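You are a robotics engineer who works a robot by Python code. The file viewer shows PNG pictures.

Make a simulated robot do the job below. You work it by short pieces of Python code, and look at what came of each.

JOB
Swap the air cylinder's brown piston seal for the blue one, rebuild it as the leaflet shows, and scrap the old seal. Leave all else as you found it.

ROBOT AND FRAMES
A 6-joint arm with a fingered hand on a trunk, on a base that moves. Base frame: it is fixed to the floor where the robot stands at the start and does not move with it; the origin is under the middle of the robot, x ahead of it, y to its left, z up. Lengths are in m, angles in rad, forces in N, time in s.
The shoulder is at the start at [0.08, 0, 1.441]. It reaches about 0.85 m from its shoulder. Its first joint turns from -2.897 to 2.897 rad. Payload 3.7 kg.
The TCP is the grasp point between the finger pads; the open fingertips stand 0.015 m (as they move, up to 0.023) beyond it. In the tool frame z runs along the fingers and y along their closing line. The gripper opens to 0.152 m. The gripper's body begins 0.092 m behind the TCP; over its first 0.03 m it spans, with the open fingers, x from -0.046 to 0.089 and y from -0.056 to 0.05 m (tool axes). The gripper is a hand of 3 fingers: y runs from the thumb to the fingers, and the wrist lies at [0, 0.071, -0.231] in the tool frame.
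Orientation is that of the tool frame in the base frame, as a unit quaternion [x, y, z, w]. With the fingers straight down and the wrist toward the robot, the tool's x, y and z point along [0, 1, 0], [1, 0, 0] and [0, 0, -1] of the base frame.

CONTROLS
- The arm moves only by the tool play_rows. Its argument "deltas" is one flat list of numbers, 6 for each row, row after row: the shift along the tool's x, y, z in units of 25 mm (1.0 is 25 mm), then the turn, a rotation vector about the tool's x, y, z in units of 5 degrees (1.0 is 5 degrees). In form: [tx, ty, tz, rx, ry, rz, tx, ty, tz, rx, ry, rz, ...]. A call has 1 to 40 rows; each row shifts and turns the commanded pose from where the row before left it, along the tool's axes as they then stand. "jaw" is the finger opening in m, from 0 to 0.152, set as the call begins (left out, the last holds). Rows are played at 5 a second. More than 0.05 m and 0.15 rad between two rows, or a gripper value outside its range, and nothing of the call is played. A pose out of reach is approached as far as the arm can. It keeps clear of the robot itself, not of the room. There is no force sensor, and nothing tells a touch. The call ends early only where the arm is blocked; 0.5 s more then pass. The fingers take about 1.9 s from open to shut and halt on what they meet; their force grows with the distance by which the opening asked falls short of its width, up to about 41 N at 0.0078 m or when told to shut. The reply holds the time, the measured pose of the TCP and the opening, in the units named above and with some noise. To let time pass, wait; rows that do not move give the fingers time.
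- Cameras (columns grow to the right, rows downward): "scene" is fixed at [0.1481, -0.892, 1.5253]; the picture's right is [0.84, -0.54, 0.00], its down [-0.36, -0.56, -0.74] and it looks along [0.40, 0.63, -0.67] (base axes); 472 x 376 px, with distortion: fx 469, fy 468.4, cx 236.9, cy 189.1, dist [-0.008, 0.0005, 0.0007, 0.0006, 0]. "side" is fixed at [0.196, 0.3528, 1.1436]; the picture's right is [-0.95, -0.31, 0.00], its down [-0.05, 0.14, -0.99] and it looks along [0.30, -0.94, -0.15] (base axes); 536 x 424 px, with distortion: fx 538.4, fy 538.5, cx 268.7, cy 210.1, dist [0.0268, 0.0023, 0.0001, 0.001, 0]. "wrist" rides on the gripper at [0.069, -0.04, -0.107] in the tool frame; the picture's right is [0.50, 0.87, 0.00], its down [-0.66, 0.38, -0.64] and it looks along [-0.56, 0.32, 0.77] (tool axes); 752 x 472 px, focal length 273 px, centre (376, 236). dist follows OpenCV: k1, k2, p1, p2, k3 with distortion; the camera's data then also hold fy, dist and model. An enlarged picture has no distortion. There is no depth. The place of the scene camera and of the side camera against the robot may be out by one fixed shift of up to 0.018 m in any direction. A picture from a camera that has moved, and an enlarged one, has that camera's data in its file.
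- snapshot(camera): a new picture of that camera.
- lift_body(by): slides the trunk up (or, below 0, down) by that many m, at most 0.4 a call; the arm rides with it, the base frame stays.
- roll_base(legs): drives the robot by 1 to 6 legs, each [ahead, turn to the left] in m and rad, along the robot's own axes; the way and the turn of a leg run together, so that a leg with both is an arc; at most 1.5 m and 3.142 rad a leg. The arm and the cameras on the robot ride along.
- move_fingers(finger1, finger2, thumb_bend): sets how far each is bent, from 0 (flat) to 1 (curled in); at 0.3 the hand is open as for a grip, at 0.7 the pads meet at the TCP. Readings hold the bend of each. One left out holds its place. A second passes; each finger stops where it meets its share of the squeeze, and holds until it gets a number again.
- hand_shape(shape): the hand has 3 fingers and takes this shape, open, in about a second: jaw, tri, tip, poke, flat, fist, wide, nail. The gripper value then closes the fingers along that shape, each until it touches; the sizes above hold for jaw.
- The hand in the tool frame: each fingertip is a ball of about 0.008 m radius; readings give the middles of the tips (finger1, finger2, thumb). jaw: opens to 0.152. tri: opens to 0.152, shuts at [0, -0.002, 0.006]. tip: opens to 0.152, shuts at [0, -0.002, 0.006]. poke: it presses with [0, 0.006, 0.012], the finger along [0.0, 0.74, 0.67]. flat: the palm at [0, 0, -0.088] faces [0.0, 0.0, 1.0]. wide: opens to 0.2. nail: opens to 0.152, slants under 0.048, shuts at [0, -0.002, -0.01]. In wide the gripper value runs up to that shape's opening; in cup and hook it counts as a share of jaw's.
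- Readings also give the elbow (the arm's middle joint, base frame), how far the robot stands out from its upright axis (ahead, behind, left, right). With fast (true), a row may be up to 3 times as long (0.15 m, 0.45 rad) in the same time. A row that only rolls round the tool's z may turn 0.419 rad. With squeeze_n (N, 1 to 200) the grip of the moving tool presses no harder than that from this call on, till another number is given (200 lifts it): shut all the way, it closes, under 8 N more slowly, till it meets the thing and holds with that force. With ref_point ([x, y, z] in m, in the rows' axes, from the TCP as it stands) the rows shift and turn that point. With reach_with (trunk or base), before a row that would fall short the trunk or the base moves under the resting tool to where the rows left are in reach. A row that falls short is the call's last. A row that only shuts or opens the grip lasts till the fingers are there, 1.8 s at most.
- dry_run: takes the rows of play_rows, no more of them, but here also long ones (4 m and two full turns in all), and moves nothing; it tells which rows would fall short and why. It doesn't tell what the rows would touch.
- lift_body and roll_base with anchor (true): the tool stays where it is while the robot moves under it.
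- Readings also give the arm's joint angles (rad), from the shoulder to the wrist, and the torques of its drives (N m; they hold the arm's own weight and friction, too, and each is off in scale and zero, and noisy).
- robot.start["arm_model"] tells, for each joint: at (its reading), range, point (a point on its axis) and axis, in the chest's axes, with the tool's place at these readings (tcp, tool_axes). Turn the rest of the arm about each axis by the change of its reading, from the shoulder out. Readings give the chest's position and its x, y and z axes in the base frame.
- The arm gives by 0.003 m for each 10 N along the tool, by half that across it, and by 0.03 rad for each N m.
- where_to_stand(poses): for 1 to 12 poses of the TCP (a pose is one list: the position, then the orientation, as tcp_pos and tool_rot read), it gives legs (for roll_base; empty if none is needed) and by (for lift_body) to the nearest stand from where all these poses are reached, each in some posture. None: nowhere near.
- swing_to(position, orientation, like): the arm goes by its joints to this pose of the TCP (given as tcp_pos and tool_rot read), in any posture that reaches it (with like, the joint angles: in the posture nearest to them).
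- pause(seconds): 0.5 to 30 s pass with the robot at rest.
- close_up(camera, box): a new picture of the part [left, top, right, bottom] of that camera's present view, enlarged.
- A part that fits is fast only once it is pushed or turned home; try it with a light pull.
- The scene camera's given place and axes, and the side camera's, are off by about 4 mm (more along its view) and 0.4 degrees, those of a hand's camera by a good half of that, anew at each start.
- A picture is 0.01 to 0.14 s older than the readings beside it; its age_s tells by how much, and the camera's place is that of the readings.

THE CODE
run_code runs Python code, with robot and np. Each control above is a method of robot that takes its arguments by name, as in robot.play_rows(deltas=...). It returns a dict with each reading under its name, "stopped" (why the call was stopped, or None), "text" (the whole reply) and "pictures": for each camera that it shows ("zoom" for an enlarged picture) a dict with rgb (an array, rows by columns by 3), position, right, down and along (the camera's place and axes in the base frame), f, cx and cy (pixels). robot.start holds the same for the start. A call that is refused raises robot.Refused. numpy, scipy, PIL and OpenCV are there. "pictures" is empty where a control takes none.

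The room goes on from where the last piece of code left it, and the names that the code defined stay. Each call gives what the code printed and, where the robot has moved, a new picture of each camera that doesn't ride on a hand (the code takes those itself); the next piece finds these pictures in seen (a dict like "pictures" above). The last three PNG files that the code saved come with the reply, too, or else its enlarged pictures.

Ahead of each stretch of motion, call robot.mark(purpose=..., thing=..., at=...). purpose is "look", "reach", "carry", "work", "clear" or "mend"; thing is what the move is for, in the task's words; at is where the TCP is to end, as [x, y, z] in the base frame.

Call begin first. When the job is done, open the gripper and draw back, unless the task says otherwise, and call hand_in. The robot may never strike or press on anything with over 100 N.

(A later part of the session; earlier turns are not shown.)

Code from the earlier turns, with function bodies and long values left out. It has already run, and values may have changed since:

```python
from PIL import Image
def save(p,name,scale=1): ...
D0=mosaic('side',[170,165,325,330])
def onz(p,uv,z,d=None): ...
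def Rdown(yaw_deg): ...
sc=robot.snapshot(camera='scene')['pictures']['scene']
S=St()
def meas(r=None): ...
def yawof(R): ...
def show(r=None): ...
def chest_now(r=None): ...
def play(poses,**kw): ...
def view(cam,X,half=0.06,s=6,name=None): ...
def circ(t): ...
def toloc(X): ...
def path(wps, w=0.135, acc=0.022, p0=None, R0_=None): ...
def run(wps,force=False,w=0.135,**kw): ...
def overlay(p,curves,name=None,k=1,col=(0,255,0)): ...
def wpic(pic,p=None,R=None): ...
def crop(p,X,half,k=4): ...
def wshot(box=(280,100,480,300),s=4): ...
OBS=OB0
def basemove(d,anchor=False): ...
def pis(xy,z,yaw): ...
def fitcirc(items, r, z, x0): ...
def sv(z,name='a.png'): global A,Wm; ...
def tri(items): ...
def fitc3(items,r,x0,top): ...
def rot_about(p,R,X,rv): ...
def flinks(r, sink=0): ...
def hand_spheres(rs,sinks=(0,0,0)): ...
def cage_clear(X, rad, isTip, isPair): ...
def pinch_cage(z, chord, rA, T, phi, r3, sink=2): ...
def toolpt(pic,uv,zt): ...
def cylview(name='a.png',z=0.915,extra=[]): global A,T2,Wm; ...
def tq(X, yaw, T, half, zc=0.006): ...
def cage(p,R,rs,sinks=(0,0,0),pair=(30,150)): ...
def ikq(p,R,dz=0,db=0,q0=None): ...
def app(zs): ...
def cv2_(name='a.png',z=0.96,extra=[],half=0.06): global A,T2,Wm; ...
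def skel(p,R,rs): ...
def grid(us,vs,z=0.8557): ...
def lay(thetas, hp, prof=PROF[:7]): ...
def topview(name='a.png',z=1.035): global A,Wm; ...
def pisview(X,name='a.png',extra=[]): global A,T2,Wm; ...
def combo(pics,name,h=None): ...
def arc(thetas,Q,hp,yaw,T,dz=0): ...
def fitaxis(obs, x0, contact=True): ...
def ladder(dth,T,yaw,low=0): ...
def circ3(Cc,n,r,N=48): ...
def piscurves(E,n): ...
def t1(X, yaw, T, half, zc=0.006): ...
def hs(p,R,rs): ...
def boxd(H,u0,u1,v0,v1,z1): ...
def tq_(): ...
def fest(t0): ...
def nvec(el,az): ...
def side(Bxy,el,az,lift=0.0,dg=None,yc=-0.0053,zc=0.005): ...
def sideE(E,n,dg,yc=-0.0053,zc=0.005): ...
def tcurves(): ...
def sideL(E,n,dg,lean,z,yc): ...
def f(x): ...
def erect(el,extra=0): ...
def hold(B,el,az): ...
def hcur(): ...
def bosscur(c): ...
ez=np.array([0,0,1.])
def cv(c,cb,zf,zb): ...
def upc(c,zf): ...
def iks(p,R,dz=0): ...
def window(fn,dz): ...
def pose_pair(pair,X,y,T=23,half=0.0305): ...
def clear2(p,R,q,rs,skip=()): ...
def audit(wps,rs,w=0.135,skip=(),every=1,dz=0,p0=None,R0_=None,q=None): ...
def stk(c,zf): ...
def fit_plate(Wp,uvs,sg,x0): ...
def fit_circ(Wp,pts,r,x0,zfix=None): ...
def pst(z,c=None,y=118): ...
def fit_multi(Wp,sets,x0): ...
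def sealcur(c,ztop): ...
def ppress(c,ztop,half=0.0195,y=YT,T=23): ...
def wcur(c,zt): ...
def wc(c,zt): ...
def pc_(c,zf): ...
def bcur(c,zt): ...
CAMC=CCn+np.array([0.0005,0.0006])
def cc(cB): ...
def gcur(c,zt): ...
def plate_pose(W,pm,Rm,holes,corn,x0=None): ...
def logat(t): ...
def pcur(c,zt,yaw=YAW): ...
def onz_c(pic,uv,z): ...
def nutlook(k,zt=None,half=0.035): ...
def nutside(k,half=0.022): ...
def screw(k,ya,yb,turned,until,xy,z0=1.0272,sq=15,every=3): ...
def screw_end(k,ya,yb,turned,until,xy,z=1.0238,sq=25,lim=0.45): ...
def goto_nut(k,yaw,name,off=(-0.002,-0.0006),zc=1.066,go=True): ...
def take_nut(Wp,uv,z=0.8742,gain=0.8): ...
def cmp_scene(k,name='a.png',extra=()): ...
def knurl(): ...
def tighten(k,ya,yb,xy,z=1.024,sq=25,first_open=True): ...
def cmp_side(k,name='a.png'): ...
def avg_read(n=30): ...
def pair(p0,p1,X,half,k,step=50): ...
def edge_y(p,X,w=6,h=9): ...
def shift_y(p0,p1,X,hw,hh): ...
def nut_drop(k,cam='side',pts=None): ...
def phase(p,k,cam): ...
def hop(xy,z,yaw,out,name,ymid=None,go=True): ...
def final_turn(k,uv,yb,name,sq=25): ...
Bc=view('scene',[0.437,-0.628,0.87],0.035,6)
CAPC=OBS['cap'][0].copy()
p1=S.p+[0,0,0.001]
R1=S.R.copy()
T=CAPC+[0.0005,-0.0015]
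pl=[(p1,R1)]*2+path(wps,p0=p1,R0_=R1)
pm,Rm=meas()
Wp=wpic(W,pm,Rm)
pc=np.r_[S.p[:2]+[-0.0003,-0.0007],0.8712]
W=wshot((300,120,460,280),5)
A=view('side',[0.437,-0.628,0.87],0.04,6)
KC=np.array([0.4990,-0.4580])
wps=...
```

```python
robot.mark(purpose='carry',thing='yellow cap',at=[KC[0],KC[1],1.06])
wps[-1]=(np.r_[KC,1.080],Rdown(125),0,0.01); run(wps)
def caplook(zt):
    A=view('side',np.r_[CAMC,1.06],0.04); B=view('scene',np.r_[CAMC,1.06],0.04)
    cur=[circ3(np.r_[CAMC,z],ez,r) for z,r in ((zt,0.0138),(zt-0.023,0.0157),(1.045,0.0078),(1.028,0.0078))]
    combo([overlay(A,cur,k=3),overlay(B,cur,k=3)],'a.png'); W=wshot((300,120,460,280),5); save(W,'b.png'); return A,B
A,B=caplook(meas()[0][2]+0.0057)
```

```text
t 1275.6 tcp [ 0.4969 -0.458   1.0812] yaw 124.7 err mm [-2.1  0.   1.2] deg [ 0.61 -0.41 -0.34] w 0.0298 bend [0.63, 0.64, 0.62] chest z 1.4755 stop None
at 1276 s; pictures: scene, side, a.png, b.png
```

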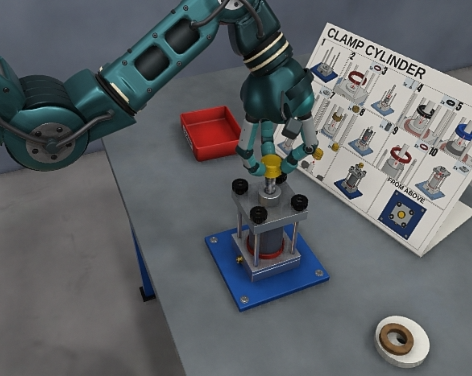

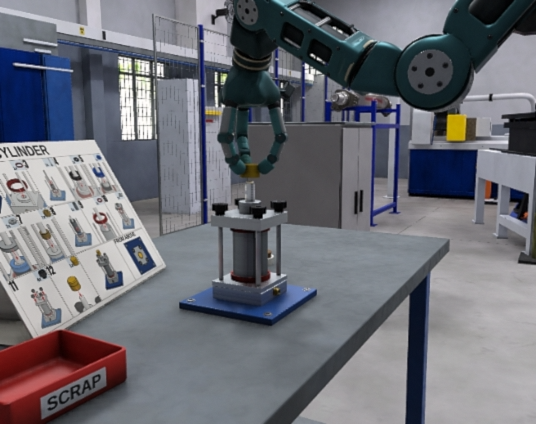

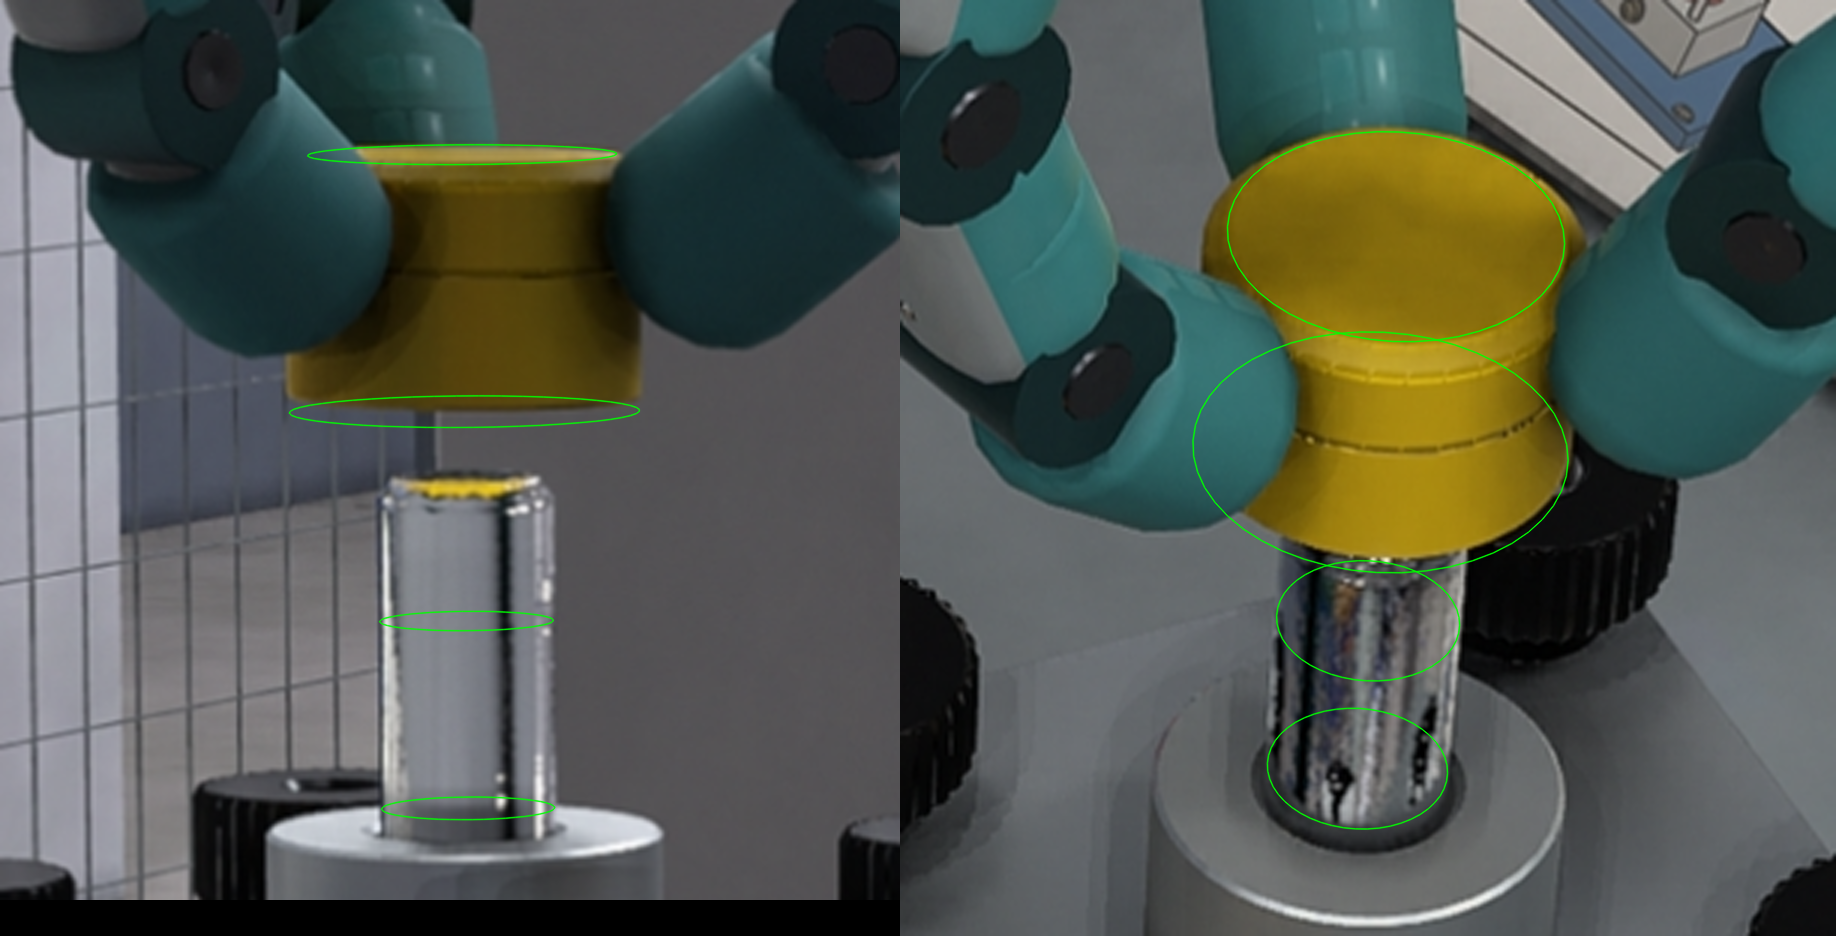

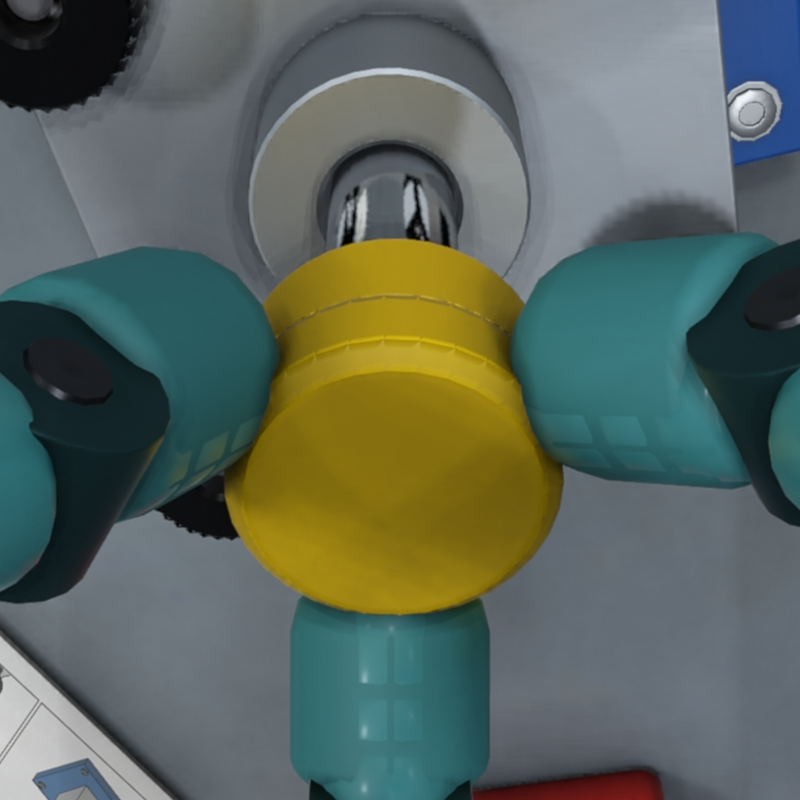

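```python
KC2=KC+[-0.0002,0.0]
play([(np.r_[KC2,z],S.R) for z in (1.077,1.073,1.069,1.066,1.063,1.0605)],squeeze_n=30); show(); t0=tq_()
A0=view('side',np.r_[CAMC,1.055],0.035)
robot.mark(purpose='work',thing='yellow cap',at=[KC2[0],KC2[1],1.0605])
play([(np.r_[KC2,z],S.R) for z in (1.058,1.0555,1.0535,1.052)]); show(); print(fest(t0).round(1),S.r['fingertips'])
A1=view('side',np.r_[CAMC,1.055],0.035)
def trio(ps,X,half=100,k=3,name='a.png'):
    ims=[np.array(crop(p,X,half,k)) for p in ps]
    for im in ims:
        for y in range(0,im.shape[0],40): im[y,::8]=(0,255,0)
    combo([Image.fromarray(i) for i in ims],name)
trio([D0,A0,A1],np.r_[CAMC,1.05])
```

```text
t 1277.3 tcp [ 0.4981 -0.4584  1.0637] yaw 124.7 err mm [-0.7 -0.4  3.2] deg [ 0.64 -0.52 -0.34] w 0.0298 bend [0.64, 0.65, 0.62] chest z 1.4753 stop None
t 1278.6 tcp [ 0.4988 -0.4569  1.0609] yaw 124.7 err mm [0.  1.1 8.9] deg [ 0.42 -0.95 -0.31] w 0.0304 bend [0.64, 0.65, 0.62] chest z 1.4767 stop None
[  3.4  -1.2 -11.1] [[0.0178, 0.0109, 0.005], [-0.0163, 0.0103, 0.0056], [-0.0001, -0.0214, 0.0034]]
at 1279 s; pictures: scene, side, a.png
```

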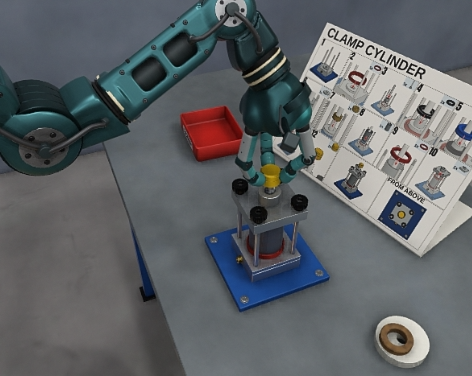

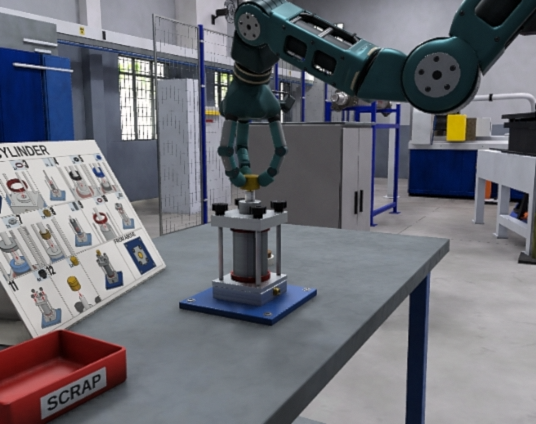

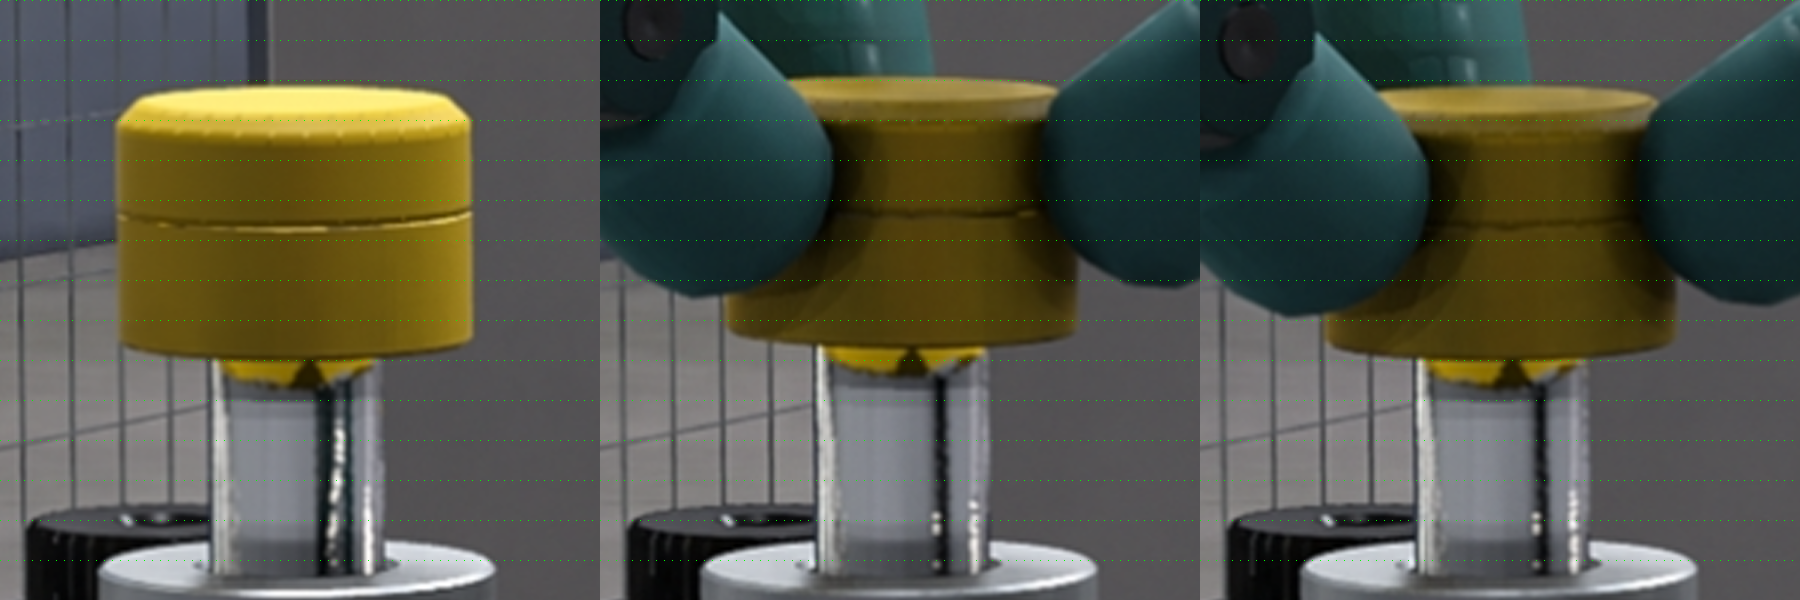

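```python
play([(np.r_[KC2,z],S.R) for z in (1.056,1.059,1.061,1.062)]); show(); print(fest(t0).round(1),S.r['fingertips'])
A2=view('side',np.r_[CAMC,1.055],0.035); trio([D0,A1,A2],np.r_[CAMC,1.05])
```

```text
t 1279.9 tcp [ 0.4987 -0.4565  1.0625] yaw 124.7 err mm [-0.1  1.5  0.5] deg [ 0.54 -0.19 -0.31] w 0.0304 bend [0.64, 0.65, 0.62] chest z 1.4758 stop None
[ 2.6 -0.6  3.8] [[0.0178, 0.0109, 0.005], [-0.0163, 0.0103, 0.0056], [-0.0001, -0.0214, 0.0034]]
at 1280 s; pictures: scene, side, a.png
```

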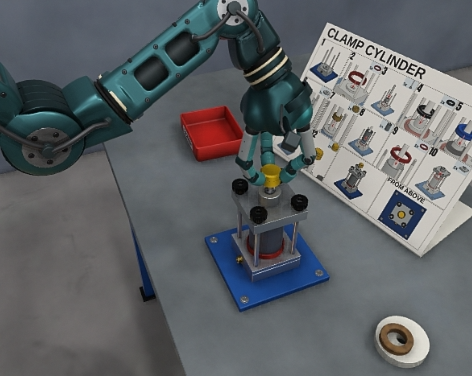

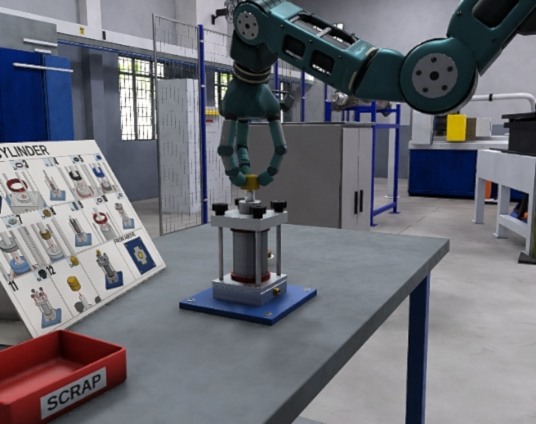

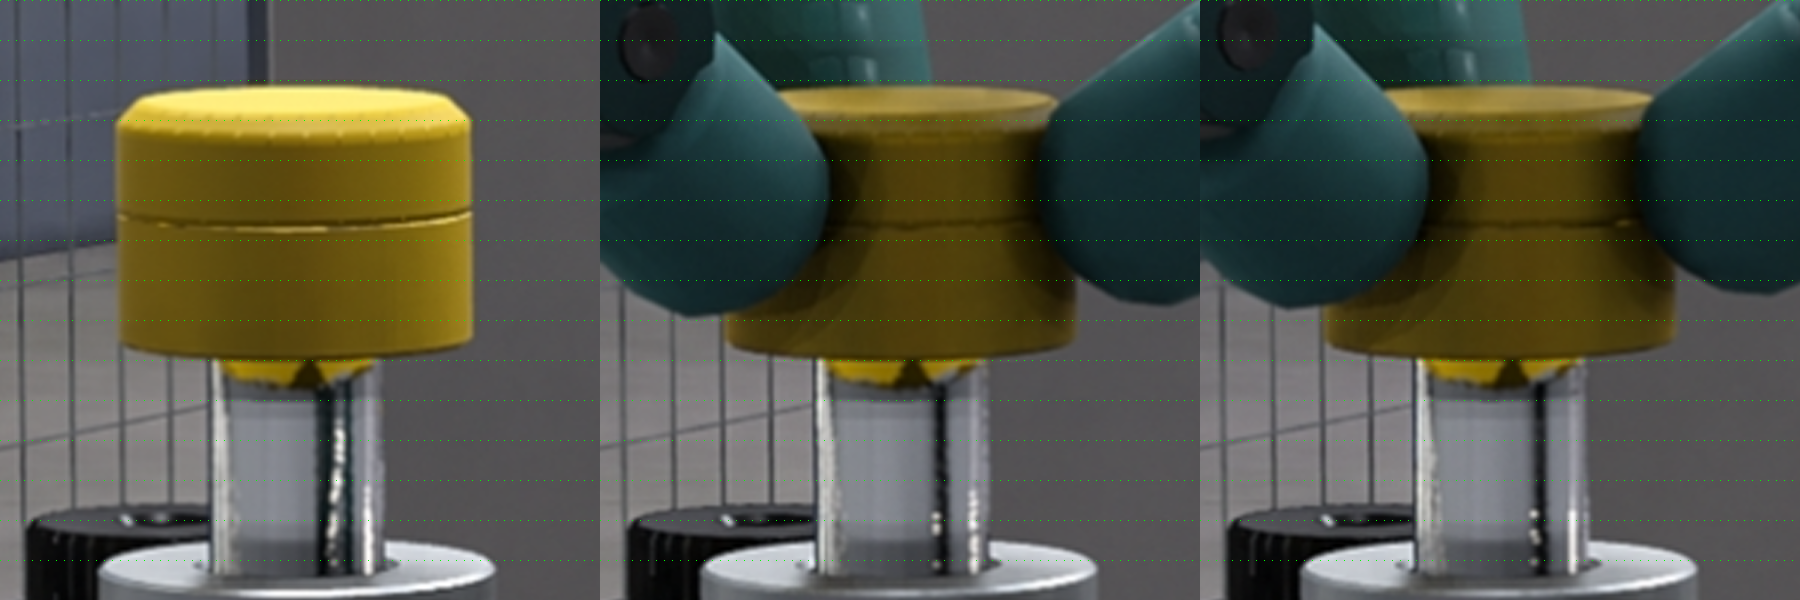

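```python
play([(np.r_[KC2,z],S.R) for z in (1.0632,1.0642)]); show(); print(fest(t0).round(1),S.r['fingertips'])
A3=view('side',np.r_[CAMC,1.055],0.035); trio([D0,A2,A3],np.r_[CAMC,1.05])
```

```text
t 1280.8 tcp [ 0.4984 -0.4567  1.0655] yaw 124.7 err mm [-0.4  1.3  1.3] deg [ 0.54 -0.19 -0.31] w 0.0306 bend [0.64, 0.65, 0.62] chest z 1.4759 stop None
[10.3 -1.4  0.2] [[0.0178, 0.0109, 0.005], [-0.0163, 0.0103, 0.0056], [-0.0001, -0.0214, 0.0034]]
at 1281 s; pictures: scene, side, a.png
```

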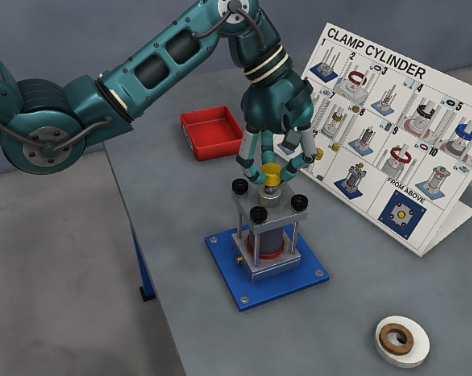

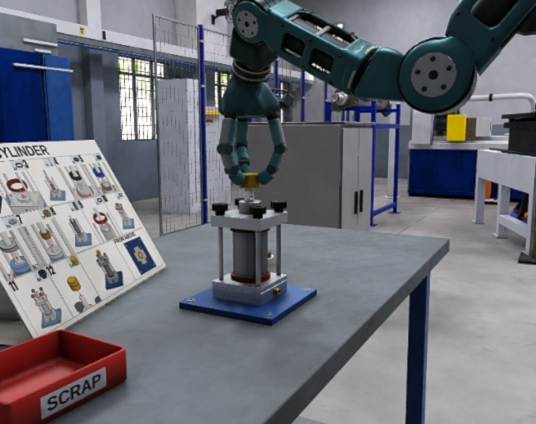

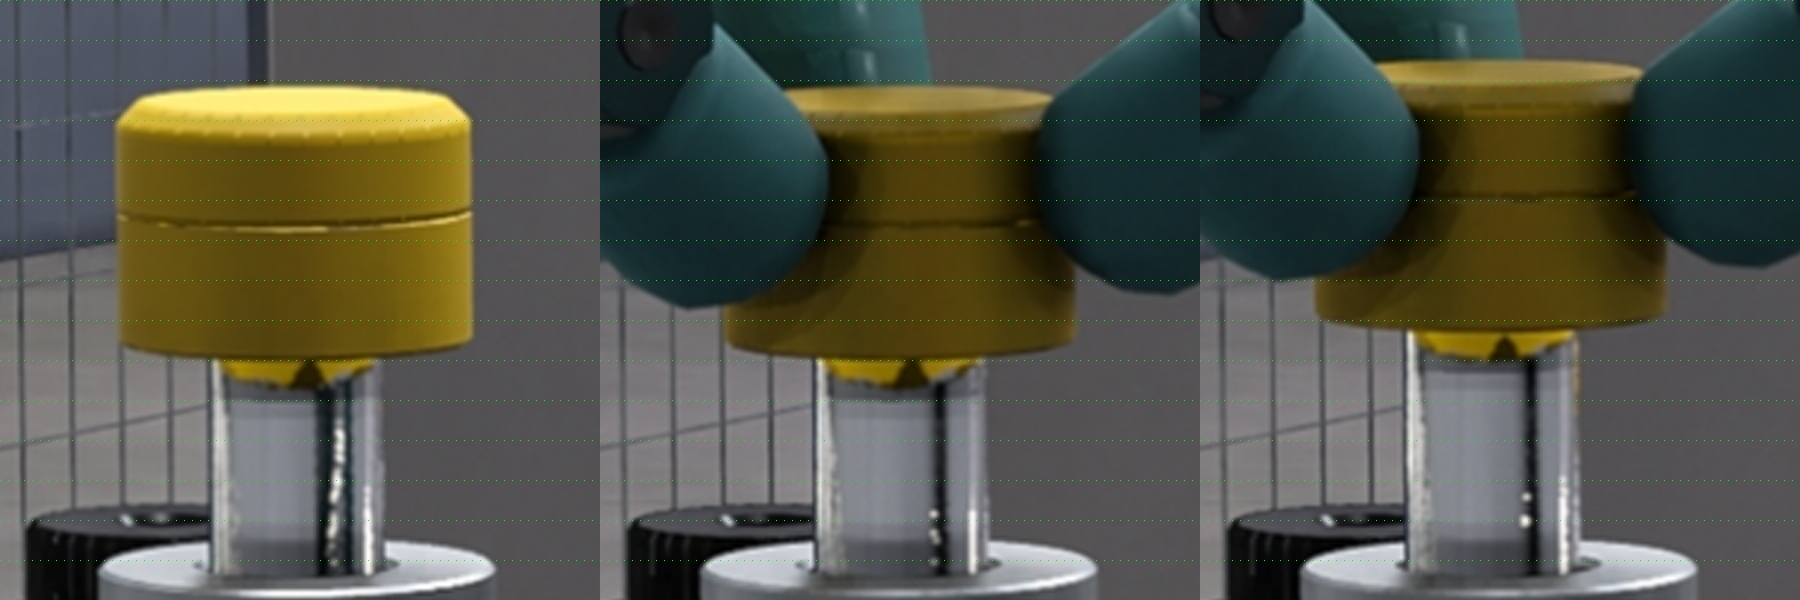

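```python
play([(np.r_[KC2+[-0.0003,0],z],S.R) for z in (1.063,1.0618,1.0609)]); show()
A4=view('side',np.r_[CAMC,1.055],0.035); trio([D0,A0,A4],np.r_[CAMC,1.05])
```

```text
t 1281.9 tcp [ 0.4992 -0.4559  1.0623] yaw 124.7 err mm [0.7 2.1 1.4] deg [ 0.61 -0.41 -0.31] w 0.0305 bend [0.64, 0.65, 0.62] chest z 1.4759 stop None
at 1282 s; pictures: scene, side, a.png
```

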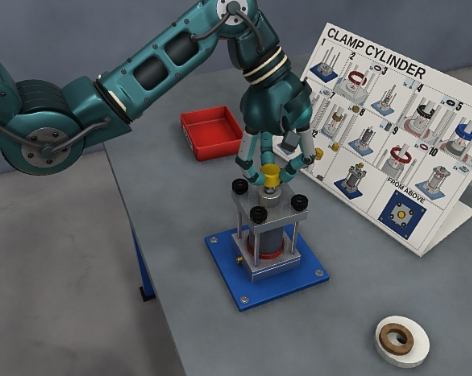

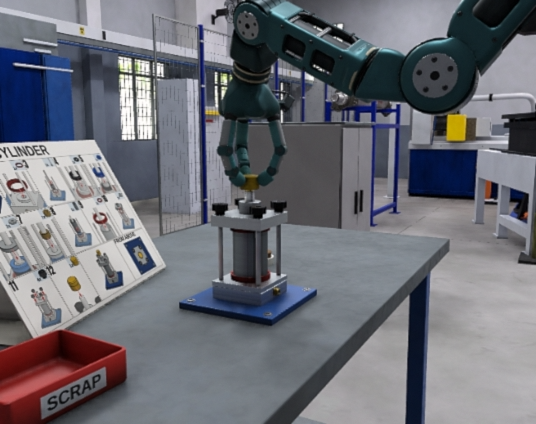

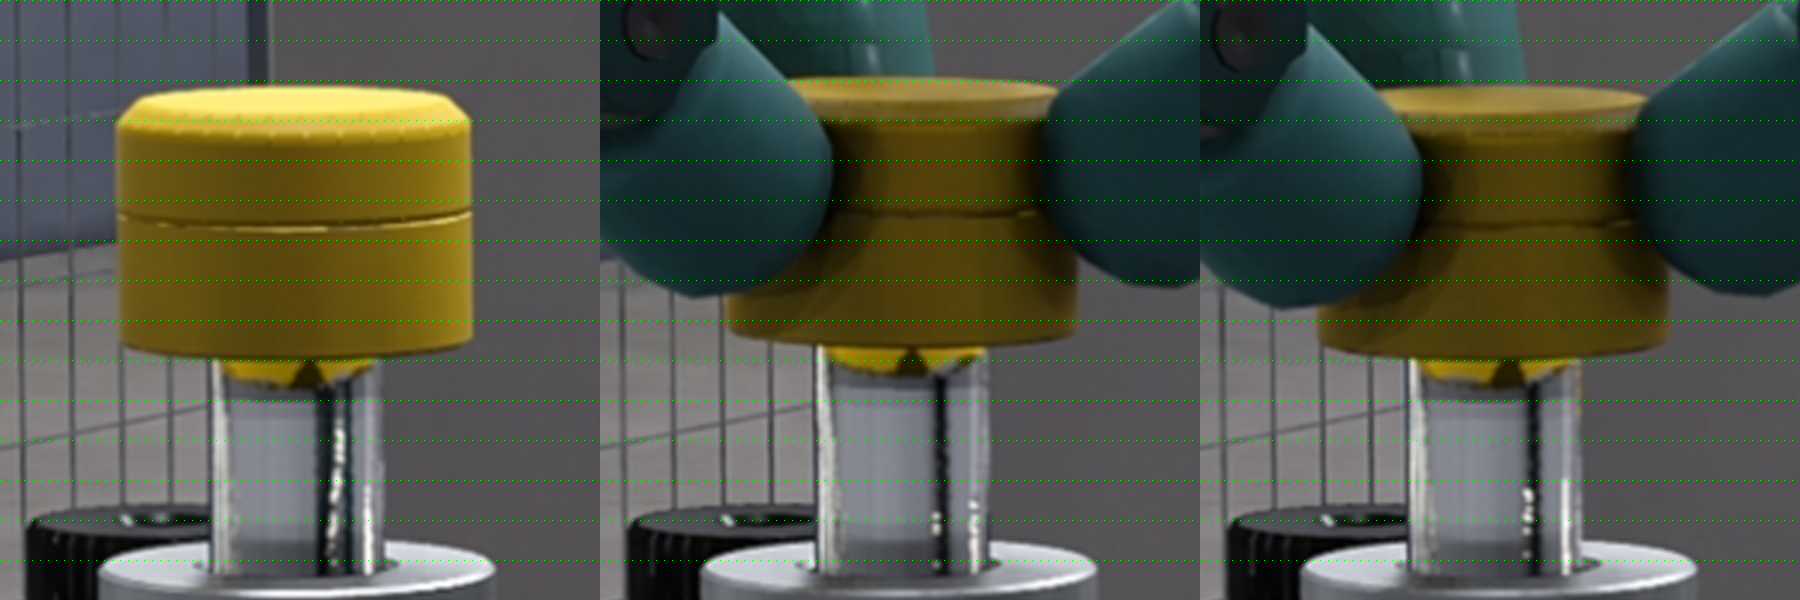

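```python
ch,hd=chest_now(); ch0=ch.copy(); print(ch,hd,OBS.keys())
SE=np.array([0.5635,-0.705,0.884]); BN=np.array([0.612,-0.088,0.885])
for d in (0,0.03,0.06,0.10):
    for dz in (0,-0.04,-0.08,-0.12,-0.16):
        ch=ch0+d*np.array([np.cos(hd),np.sin(hd),0]); o=[]
        for X in (SE,BN,np.r_[BN[:2],0.93]):
            ok=[y for y in range(60,215,5) if iks(X,Rdown(y),dz)[1]<3e-4]; o.append((min(ok),max(ok)) if ok else None)
        print(d,dz,o)
ch=ch0.copy()
Bs=view('scene',[0.57,-0.706,0.875],0.055,6); Bb=view('scene',[0.612,-0.088,0.875],0.12,6); combo([Image.fromarray(Bs['rgb']).resize((900,900),Image.LANCZOS),Image.fromarray(Bb['rgb']).resize((900,900),Image.LANCZOS)],'a.png')
```

```text
[-0.0686 -0.3344  1.4759] -0.31896786489305956 dict_keys(['cap', 'white', 'bin', 'cyl', 'blue', 'stack', 'rod'])
0 0 [None, None, None]
0 -0.04 [None, None, None]
0 -0.08 [None, None, None]
0 -0.12 [None, None, None]
0 -0.16 [None, None, None]
0.03 0 [None, None, None]
0.03 -0.04 [None, None, None]
0.03 -0.08 [None, None, None]
0.03 -0.12 [(140, 140), None, (195, 200)]
0.03 -0.16 [(110, 140), (200, 200), (175, 200)]
0.06 0 [None, None, None]
0.06 -0.04 [None, None, None]
0.06 -0.08 [(120, 140), None, (185, 200)]
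0.06 -0.12 [(95, 140), (190, 200), (165, 200)]
0.06 -0.16 [(85, 140), (165, 200), (155, 200)]
0.1 0 [None, None, None]
0.1 -0.04 [(100, 140), None, (175, 205)]
0.1 -0.08 [(80, 140), (180, 205), (155, 205)]
0.1 -0.12 [(65, 135), (160, 205), (145, 200)]
0.1 -0.16 [(60, 135), (145, 200), (135, 200)]
at 1282 s; pictures: a.png
```

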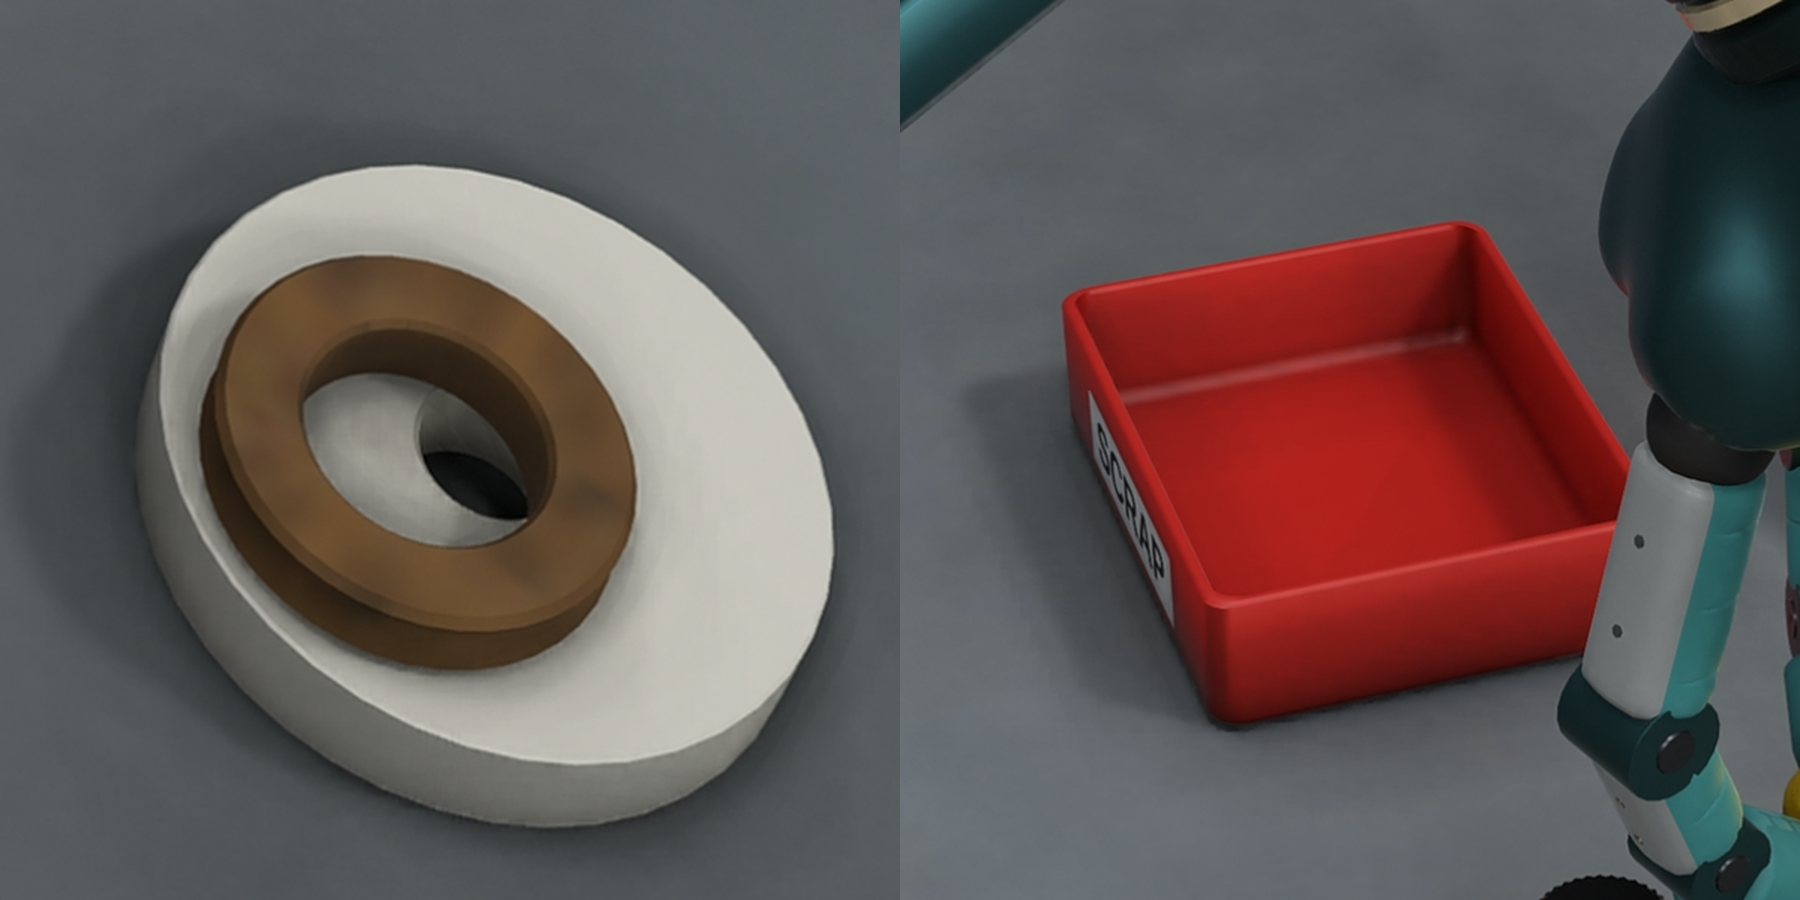

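```python
OBS.pop('cap',None); OBS['rod']=(OBS['rod'][0],0.016,1.068)
fw=np.array([np.cos(hd),np.sin(hd),0])
p1=S.p+[0,0,0.0005]; R1=S.R.copy(); PRE=np.r_[SE[:2],1.02]-0.10*fw
wps1=[(np.r_[p1[:2],1.105],R1,0.016,0.022),(np.r_[PRE[:2]+[0.004,0.03],1.10],Rdown(125),0.06,0.04),(PRE,Rdown(125),0,0.035)]
Q=audit(wps1,[0.03]*3,p0=p1,R0_=R1)
ch=ch0+0.10*fw+[0,0,-0.08]
pS=np.r_[SE[:2],0.885]; q0,e=iks(pS,Rdown(125),0); print(e)
BNp=np.array([0.606,-0.089])
wps2=[(np.r_[SE[:2]+[-0.005,0.005],1.03],Rdown(127),0.07,0.035),(np.r_[0.53,-0.56,1.125],Rdown(140),0.05,0.04),(np.r_[0.53,-0.36,1.125],Rdown(160),0.06,0.045),(np.r_[BNp,0.99],Rdown(190),0.06,0.045),(np.r_[BNp,0.884],Rdown(192),0,0.03)]
Q=audit(wps2,[0.033]*3,p0=pS,R0_=Rdown(125),q=q0,skip=('white','stack','bin'))
ch=ch0.copy()
```

```text
10 rows rod-5 rod16 rod25 rod50 cyl72 cyl94 cyl109 cyl109 cyl105 cyl105
q range [-0.23  0.56  0.    1.18 -0.52 -1.66 -2.71] [ 0.22  0.64  0.    1.59 -0.29 -1.17 -2.42] max step 0.11
1.938853335728507e-07
24 rows tabl36 tabl70 cyl103 cyl102 cyl99 cyl94 cyl89 cyl84 cyl80 rod55 rod44!4 rod54!9 rod79!3 cyl94 cyl111 cyl124 cyl134 cyl145 tabl145 tabl122 tabl91 tabl60 tabl31 tabl13
q range [-0.91  0.58  0.    0.65 -0.35 -2.01 -2.94] [ 0.22  0.79  0.    2.1  -0.24 -0.81 -2.61] max step 0.19
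at 1282 s; pictures: none, as the robot has not moved
```

```python
for uv in ((268,149),(420,256)): x=onz_c(sc,np.array(uv,float),0.856); print('leaflet foot',x.round(3),toloc(np.r_[x,0]).round(3))
ch=ch0+0.10*fw+[0,0,-0.08]
wps2=[(np.r_[SE[:2]+[-0.002,0.005],1.03],Rdown(127),0.07,0.035),(np.r_[0.565,-0.55,1.11],Rdown(142),0.05,0.04),(np.r_[0.58,-0.36,1.11],Rdown(163),0.06,0.045),(np.r_[BNp,0.99],Rdown(190),0.06,0.045),(np.r_[BNp,0.884],Rdown(192),0,0.03)]
Q=audit(wps2,[0.033]*3,p0=pS,R0_=Rdown(125),q=q0,skip=('white','stack','bin'))
print([tuple((toloc(p)[0]*1000).round().astype(int).tolist())+(round(p[2],2),) for p,_ in path(wps2,p0=pS,R0_=Rdown(125))])
ch=ch0.copy()
cor=[onz_c(Bb,(np.array(uv,float)-[900,0])*Bb['rgb'].shape[1]/900,0.897) for uv in ((1068,295),(1472,222),(1215,605))]; print(np.round(cor,4),'centre',(0.5*(cor[1]+cor[2])).round(4),Bb['rgb'].shape)
```

```text
leaflet foot [ 0.692 -0.186] [[0.143 0.304 0.   ]]
leaflet foot [ 0.737 -0.604] [[ 0.262 -0.099  0.   ]]
23 rows tabl37 tabl71 cyl102 cyl101 cyl97 cyl91 cyl86 cyl82 cyl74 rod62 rod61 cyl77 cyl90 cyl105 cyl116 cyl127 cyl140 tabl145 tabl123 tabl92 tabl61 tabl32 tabl13
q range [-0.91  0.62  0.    0.65 -0.33 -1.87 -2.91] [ 0.22  0.79  0.    1.9  -0.24 -0.81 -2.61] max step 0.17
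[(110, -229, 908, np.float64(0.91)), (109, -228, 942, np.float64(0.94)), (108, -226, 976, np.float64(0.98)), (106, -216, 1010, np.float64(1.01)), (102, -195, 1041, np.float64(1.04)), (97, -164, 1063, np.float64(1.06)), (92, -130, 1082, np.float64(1.08)), (87, -95, 1098, np.float64(1.1)), (81, -54, 1108, np.float64(1.11)), (77, -11, 1110, np.float64(1.11)), (72, 33, 1110, np.float64(1.11)), (68, 77, 1109, np.float64(1.11)), (64, 121, 1102, np.float64(1.1)), (60, 162, 1088, np.float64(1.09)), (56, 203, 1070, np.float64(1.07)), (53, 243, 1052, np.float64(1.05)), (50, 283, 1034, np.float64(1.03)), (46, 324, 1016, np.float64(1.02)), (43, 359, 994, np.float64(0.99)), (41, 378, 963, np.float64(0.96)), (41, 383, 932, np.float64(0.93)), (41, 383, 903, np.float64(0.9)), (41, 383, 884, np.float64(0.88))]
[[ 0.5706 -0.0102]
 [ 0.6806 -0.0377]
 [ 0.5358 -0.1502]] centre [ 0.6082 -0.094 ] (600, 600, 3)
at 1282 s; pictures: none, as the robot has not moved
```

```python
pl=[(p1,R1)]*2+path(wps1,p0=p1,R0_=R1)
robot.mark(purpose='clear',thing='yellow cap',at=[p1[0],p1[1],1.105]); play(pl[:5],jaw=0.046)
robot.mark(purpose='reach',thing='brown seal',at=[SE[0],SE[1],0.885]); play(pl[5:],jaw=0.066); show()
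basemove(0.10)
pm0,_=meas(); r=robot.lift_body(by=-0.08); pm1,_=meas(r); S.p=S.p+[0,0,-0.08]; S.r=r; show(); ch,hd=chest_now(); print(ch,hd)
A5=view('side',np.r_[CAMC,1.055],0.035); trio([D0,A4,A5],np.r_[CAMC,1.05],name='b.png')
W=wshot((280,90,480,290),4); pm,Rm=meas(); Wp=wpic(W,pm,Rm)
overlay(Wp,[circ3(np.r_[pm[:2],0.8837],ez,r) for r in (0.0235,0.0135)],'a.png')
```

```text
t 1286.2 tcp [ 0.4676 -0.6717  1.0195] yaw 124.7 err mm [-0.9  1.9 -0.5] deg [ 0.29 -0.15 -0.34] w 0.0669 bend [0.53, 0.53, 0.53] chest z 1.4761 stop None
t 1287.8 tcp [ 0.5629 -0.7054  1.0182] yaw 124.6 err mm [-0.9  1.9 -0.5] deg [ 0.33  0.1  -0.34] w 0.0669 bend [0.53, 0.53, 0.53] chest z 1.4758 stop None
[0.0242, -0.367, -0.321]
t 1289.4 tcp [ 0.5607 -0.7038  0.9411] yaw 124.4 err mm [-3.1  3.5  2.4] deg [ 0.21 -0.29 -0.45] w 0.0669 bend [0.53, 0.53, 0.53] chest z 1.3963 stop None
[ 0.0252 -0.3648  1.3963] -0.32108648087695574
at 1289 s; pictures: scene, side, b.png, a.png
```

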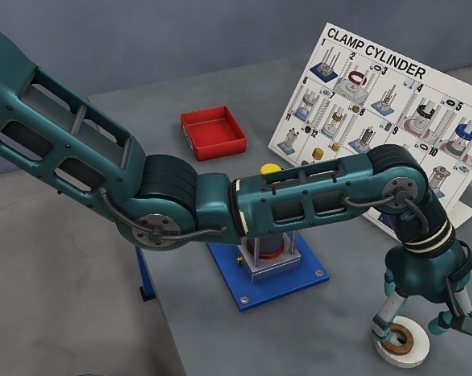

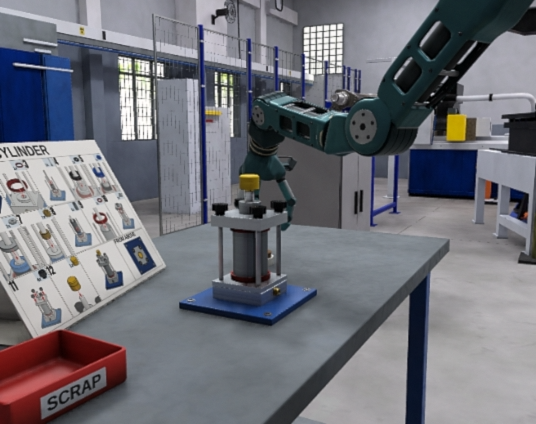

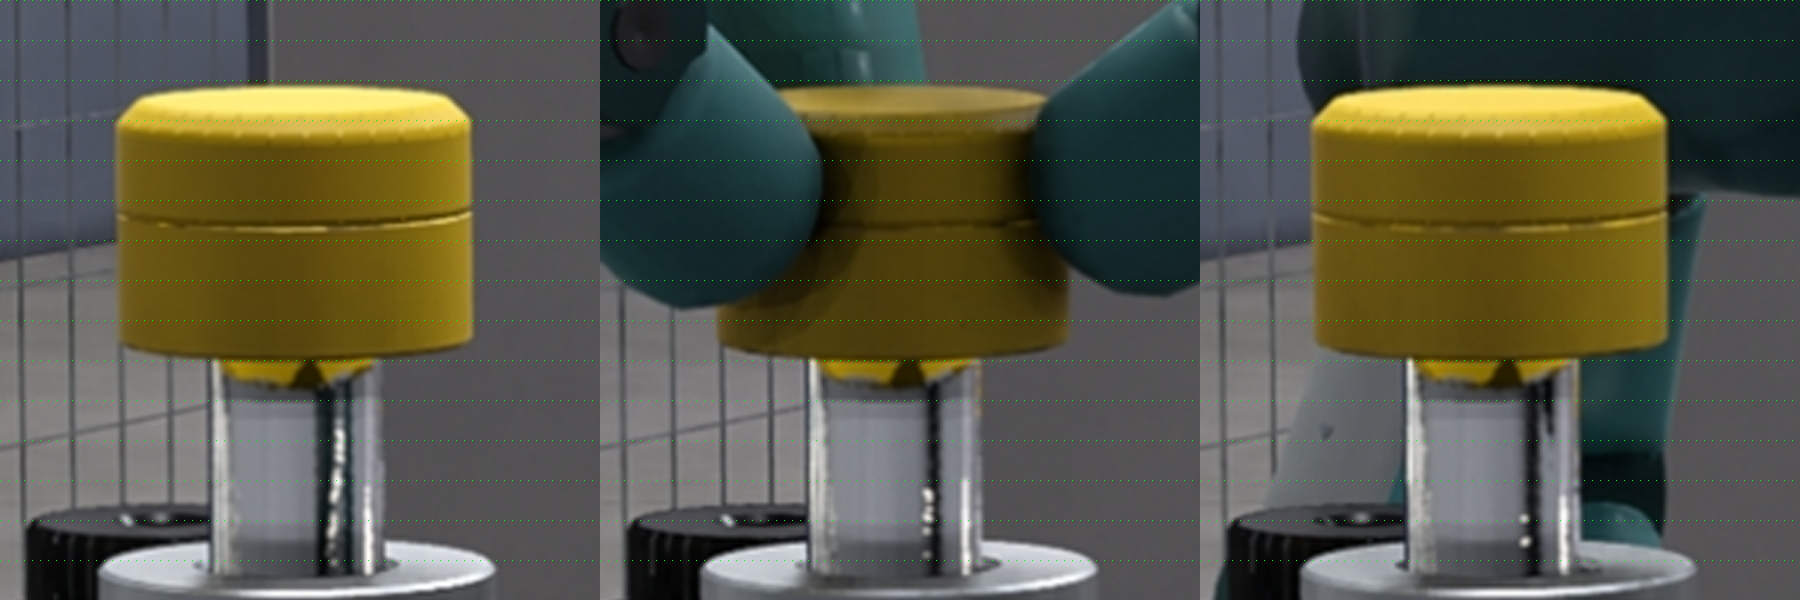

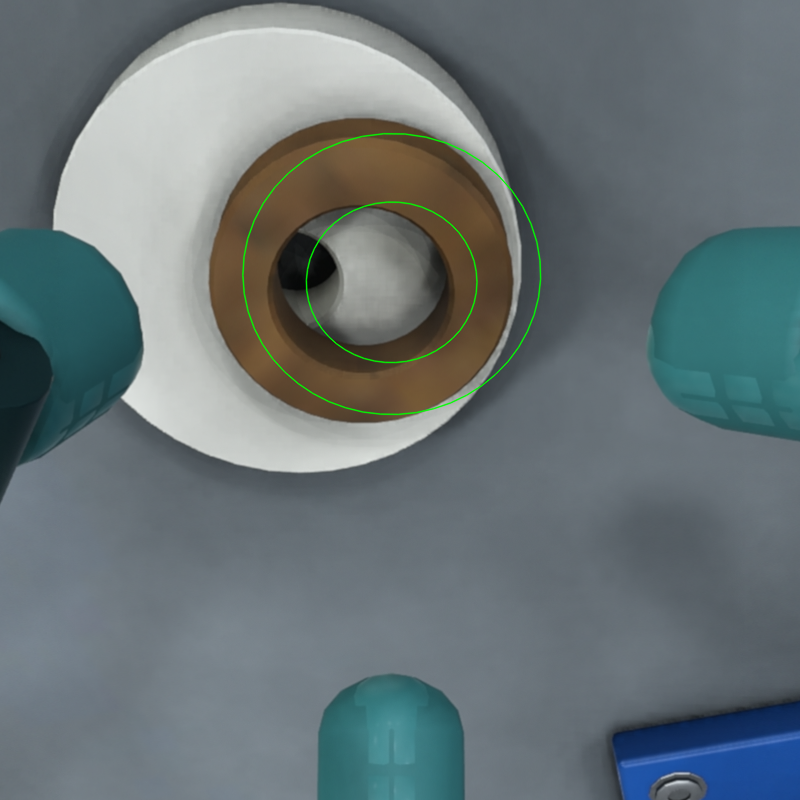

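```python
x=fit_multi(Wp,[([(210,281),(512,281),(360,422),(253,382),(468,382)],0.0243,-0.0005),([(360,206),(268,288),(455,288),(360,373)],0.0145,0),([(54,220),(521,255),(298,472),(280,28),(430,437),(130,408)],0.04,-0.0122)],[564,-705,884]); print(x,pm,S.p)
for p_,R_,r_ in S.log:
    if np.linalg.norm(p_[:2]-SE[:2])<0.012 and p_[2]<0.905 and abs(R_[2,2]+1)<1e-3 and r_['time_s']>500: print(r_['time_s'],p_.round(4),round(yawof(R_),1),np.round(r_['tcp_pos'],4),r_['gripper_width'])
```

```text
fit [ 570.1 -704.7  882.6] [25.5 25.6  5.9 17.9 12.7 10.7 22.  29.7  5.7 45.6 54.5 10.1 13.1 12.7
 37.6]
[ 0.57011285 -0.70472716  0.88264666] [ 0.5607 -0.7038  0.9411] [ 0.56384404 -0.70734133  0.9387    ]
707.7 [ 0.5647 -0.7046  0.8912] 126.0 [ 0.5651 -0.7032  0.8882] 0.0609
709.2 [ 0.5647 -0.7046  0.8912] 126.0 [ 0.5646 -0.7033  0.8883] 0.0467
710.1 [ 0.5647 -0.7046  0.9032] 126.0 [ 0.5646 -0.7063  0.8985] 0.0467
at 1289 s; pictures: none, as the robot has not moved
```

```python
x=fit_multi(Wp,[([(210,281),(512,281),(360,422),(253,382),(468,382)],0.0243,-0.0005),([(360,206),(268,288),(455,288),(360,373)],0.0148,0)],[564,-705,884])
print('on z',onz(Wp,(361,289),0.8837).round(4),'scene',onz_c(Bs,np.array([428,433.])*Bs['rgb'].shape[1]/900,0.8837).round(4))
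A=view('side',[0.56,-0.70,0.92],0.08,5); B=view('scene',[0.5635,-0.705,0.9],0.07,5); combo([A,B],'a.png')
```

```text
fit [ 566.2 -703.6  881.6] [0.3 0.2 0.6 2.7 0.2 1.8 1.2 2.2 3.1]
on z [ 0.5652 -0.7054  0.8837] scene [ 0.5634 -0.7047]
at 1289 s; pictures: a.png
```

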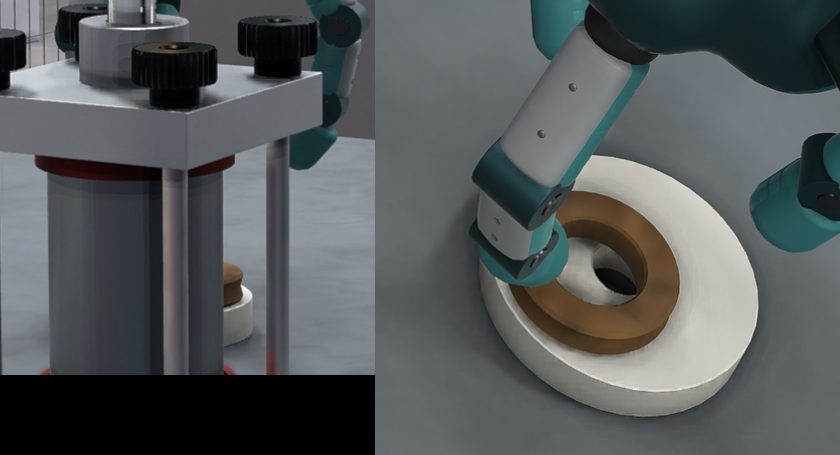

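```python
TS=np.array([0.5668,-0.7070])
run([(np.r_[TS,0.91],Rdown(125),0.01,0.02),(np.r_[TS,0.8845],Rdown(125),0,0.008)],jaw=0.062)
W=wshot((280,110,480,310),4); pm,Rm=meas(); Wp=wpic(W,pm,Rm)
A=view('side',[0.5635,-0.705,0.885],0.05,6)
combo([overlay(Wp,[circ3(np.r_[pm[:2],0.8830],ez,r) for r in (0.024,0.0148)]),Image.fromarray(A['rgb']).resize((800,800),Image.LANCZOS)],'a.png')
```

```text
t 1290.8 tcp [ 0.5637 -0.7035  0.8867] yaw 124.4 err mm [-3.1  3.5  2.2] deg [ 0.29 -0.15 -0.56] w 0.0609 bend [0.54, 0.54, 0.54] chest z 1.3954 stop None
at 1291 s; pictures: scene, side, a.png
```

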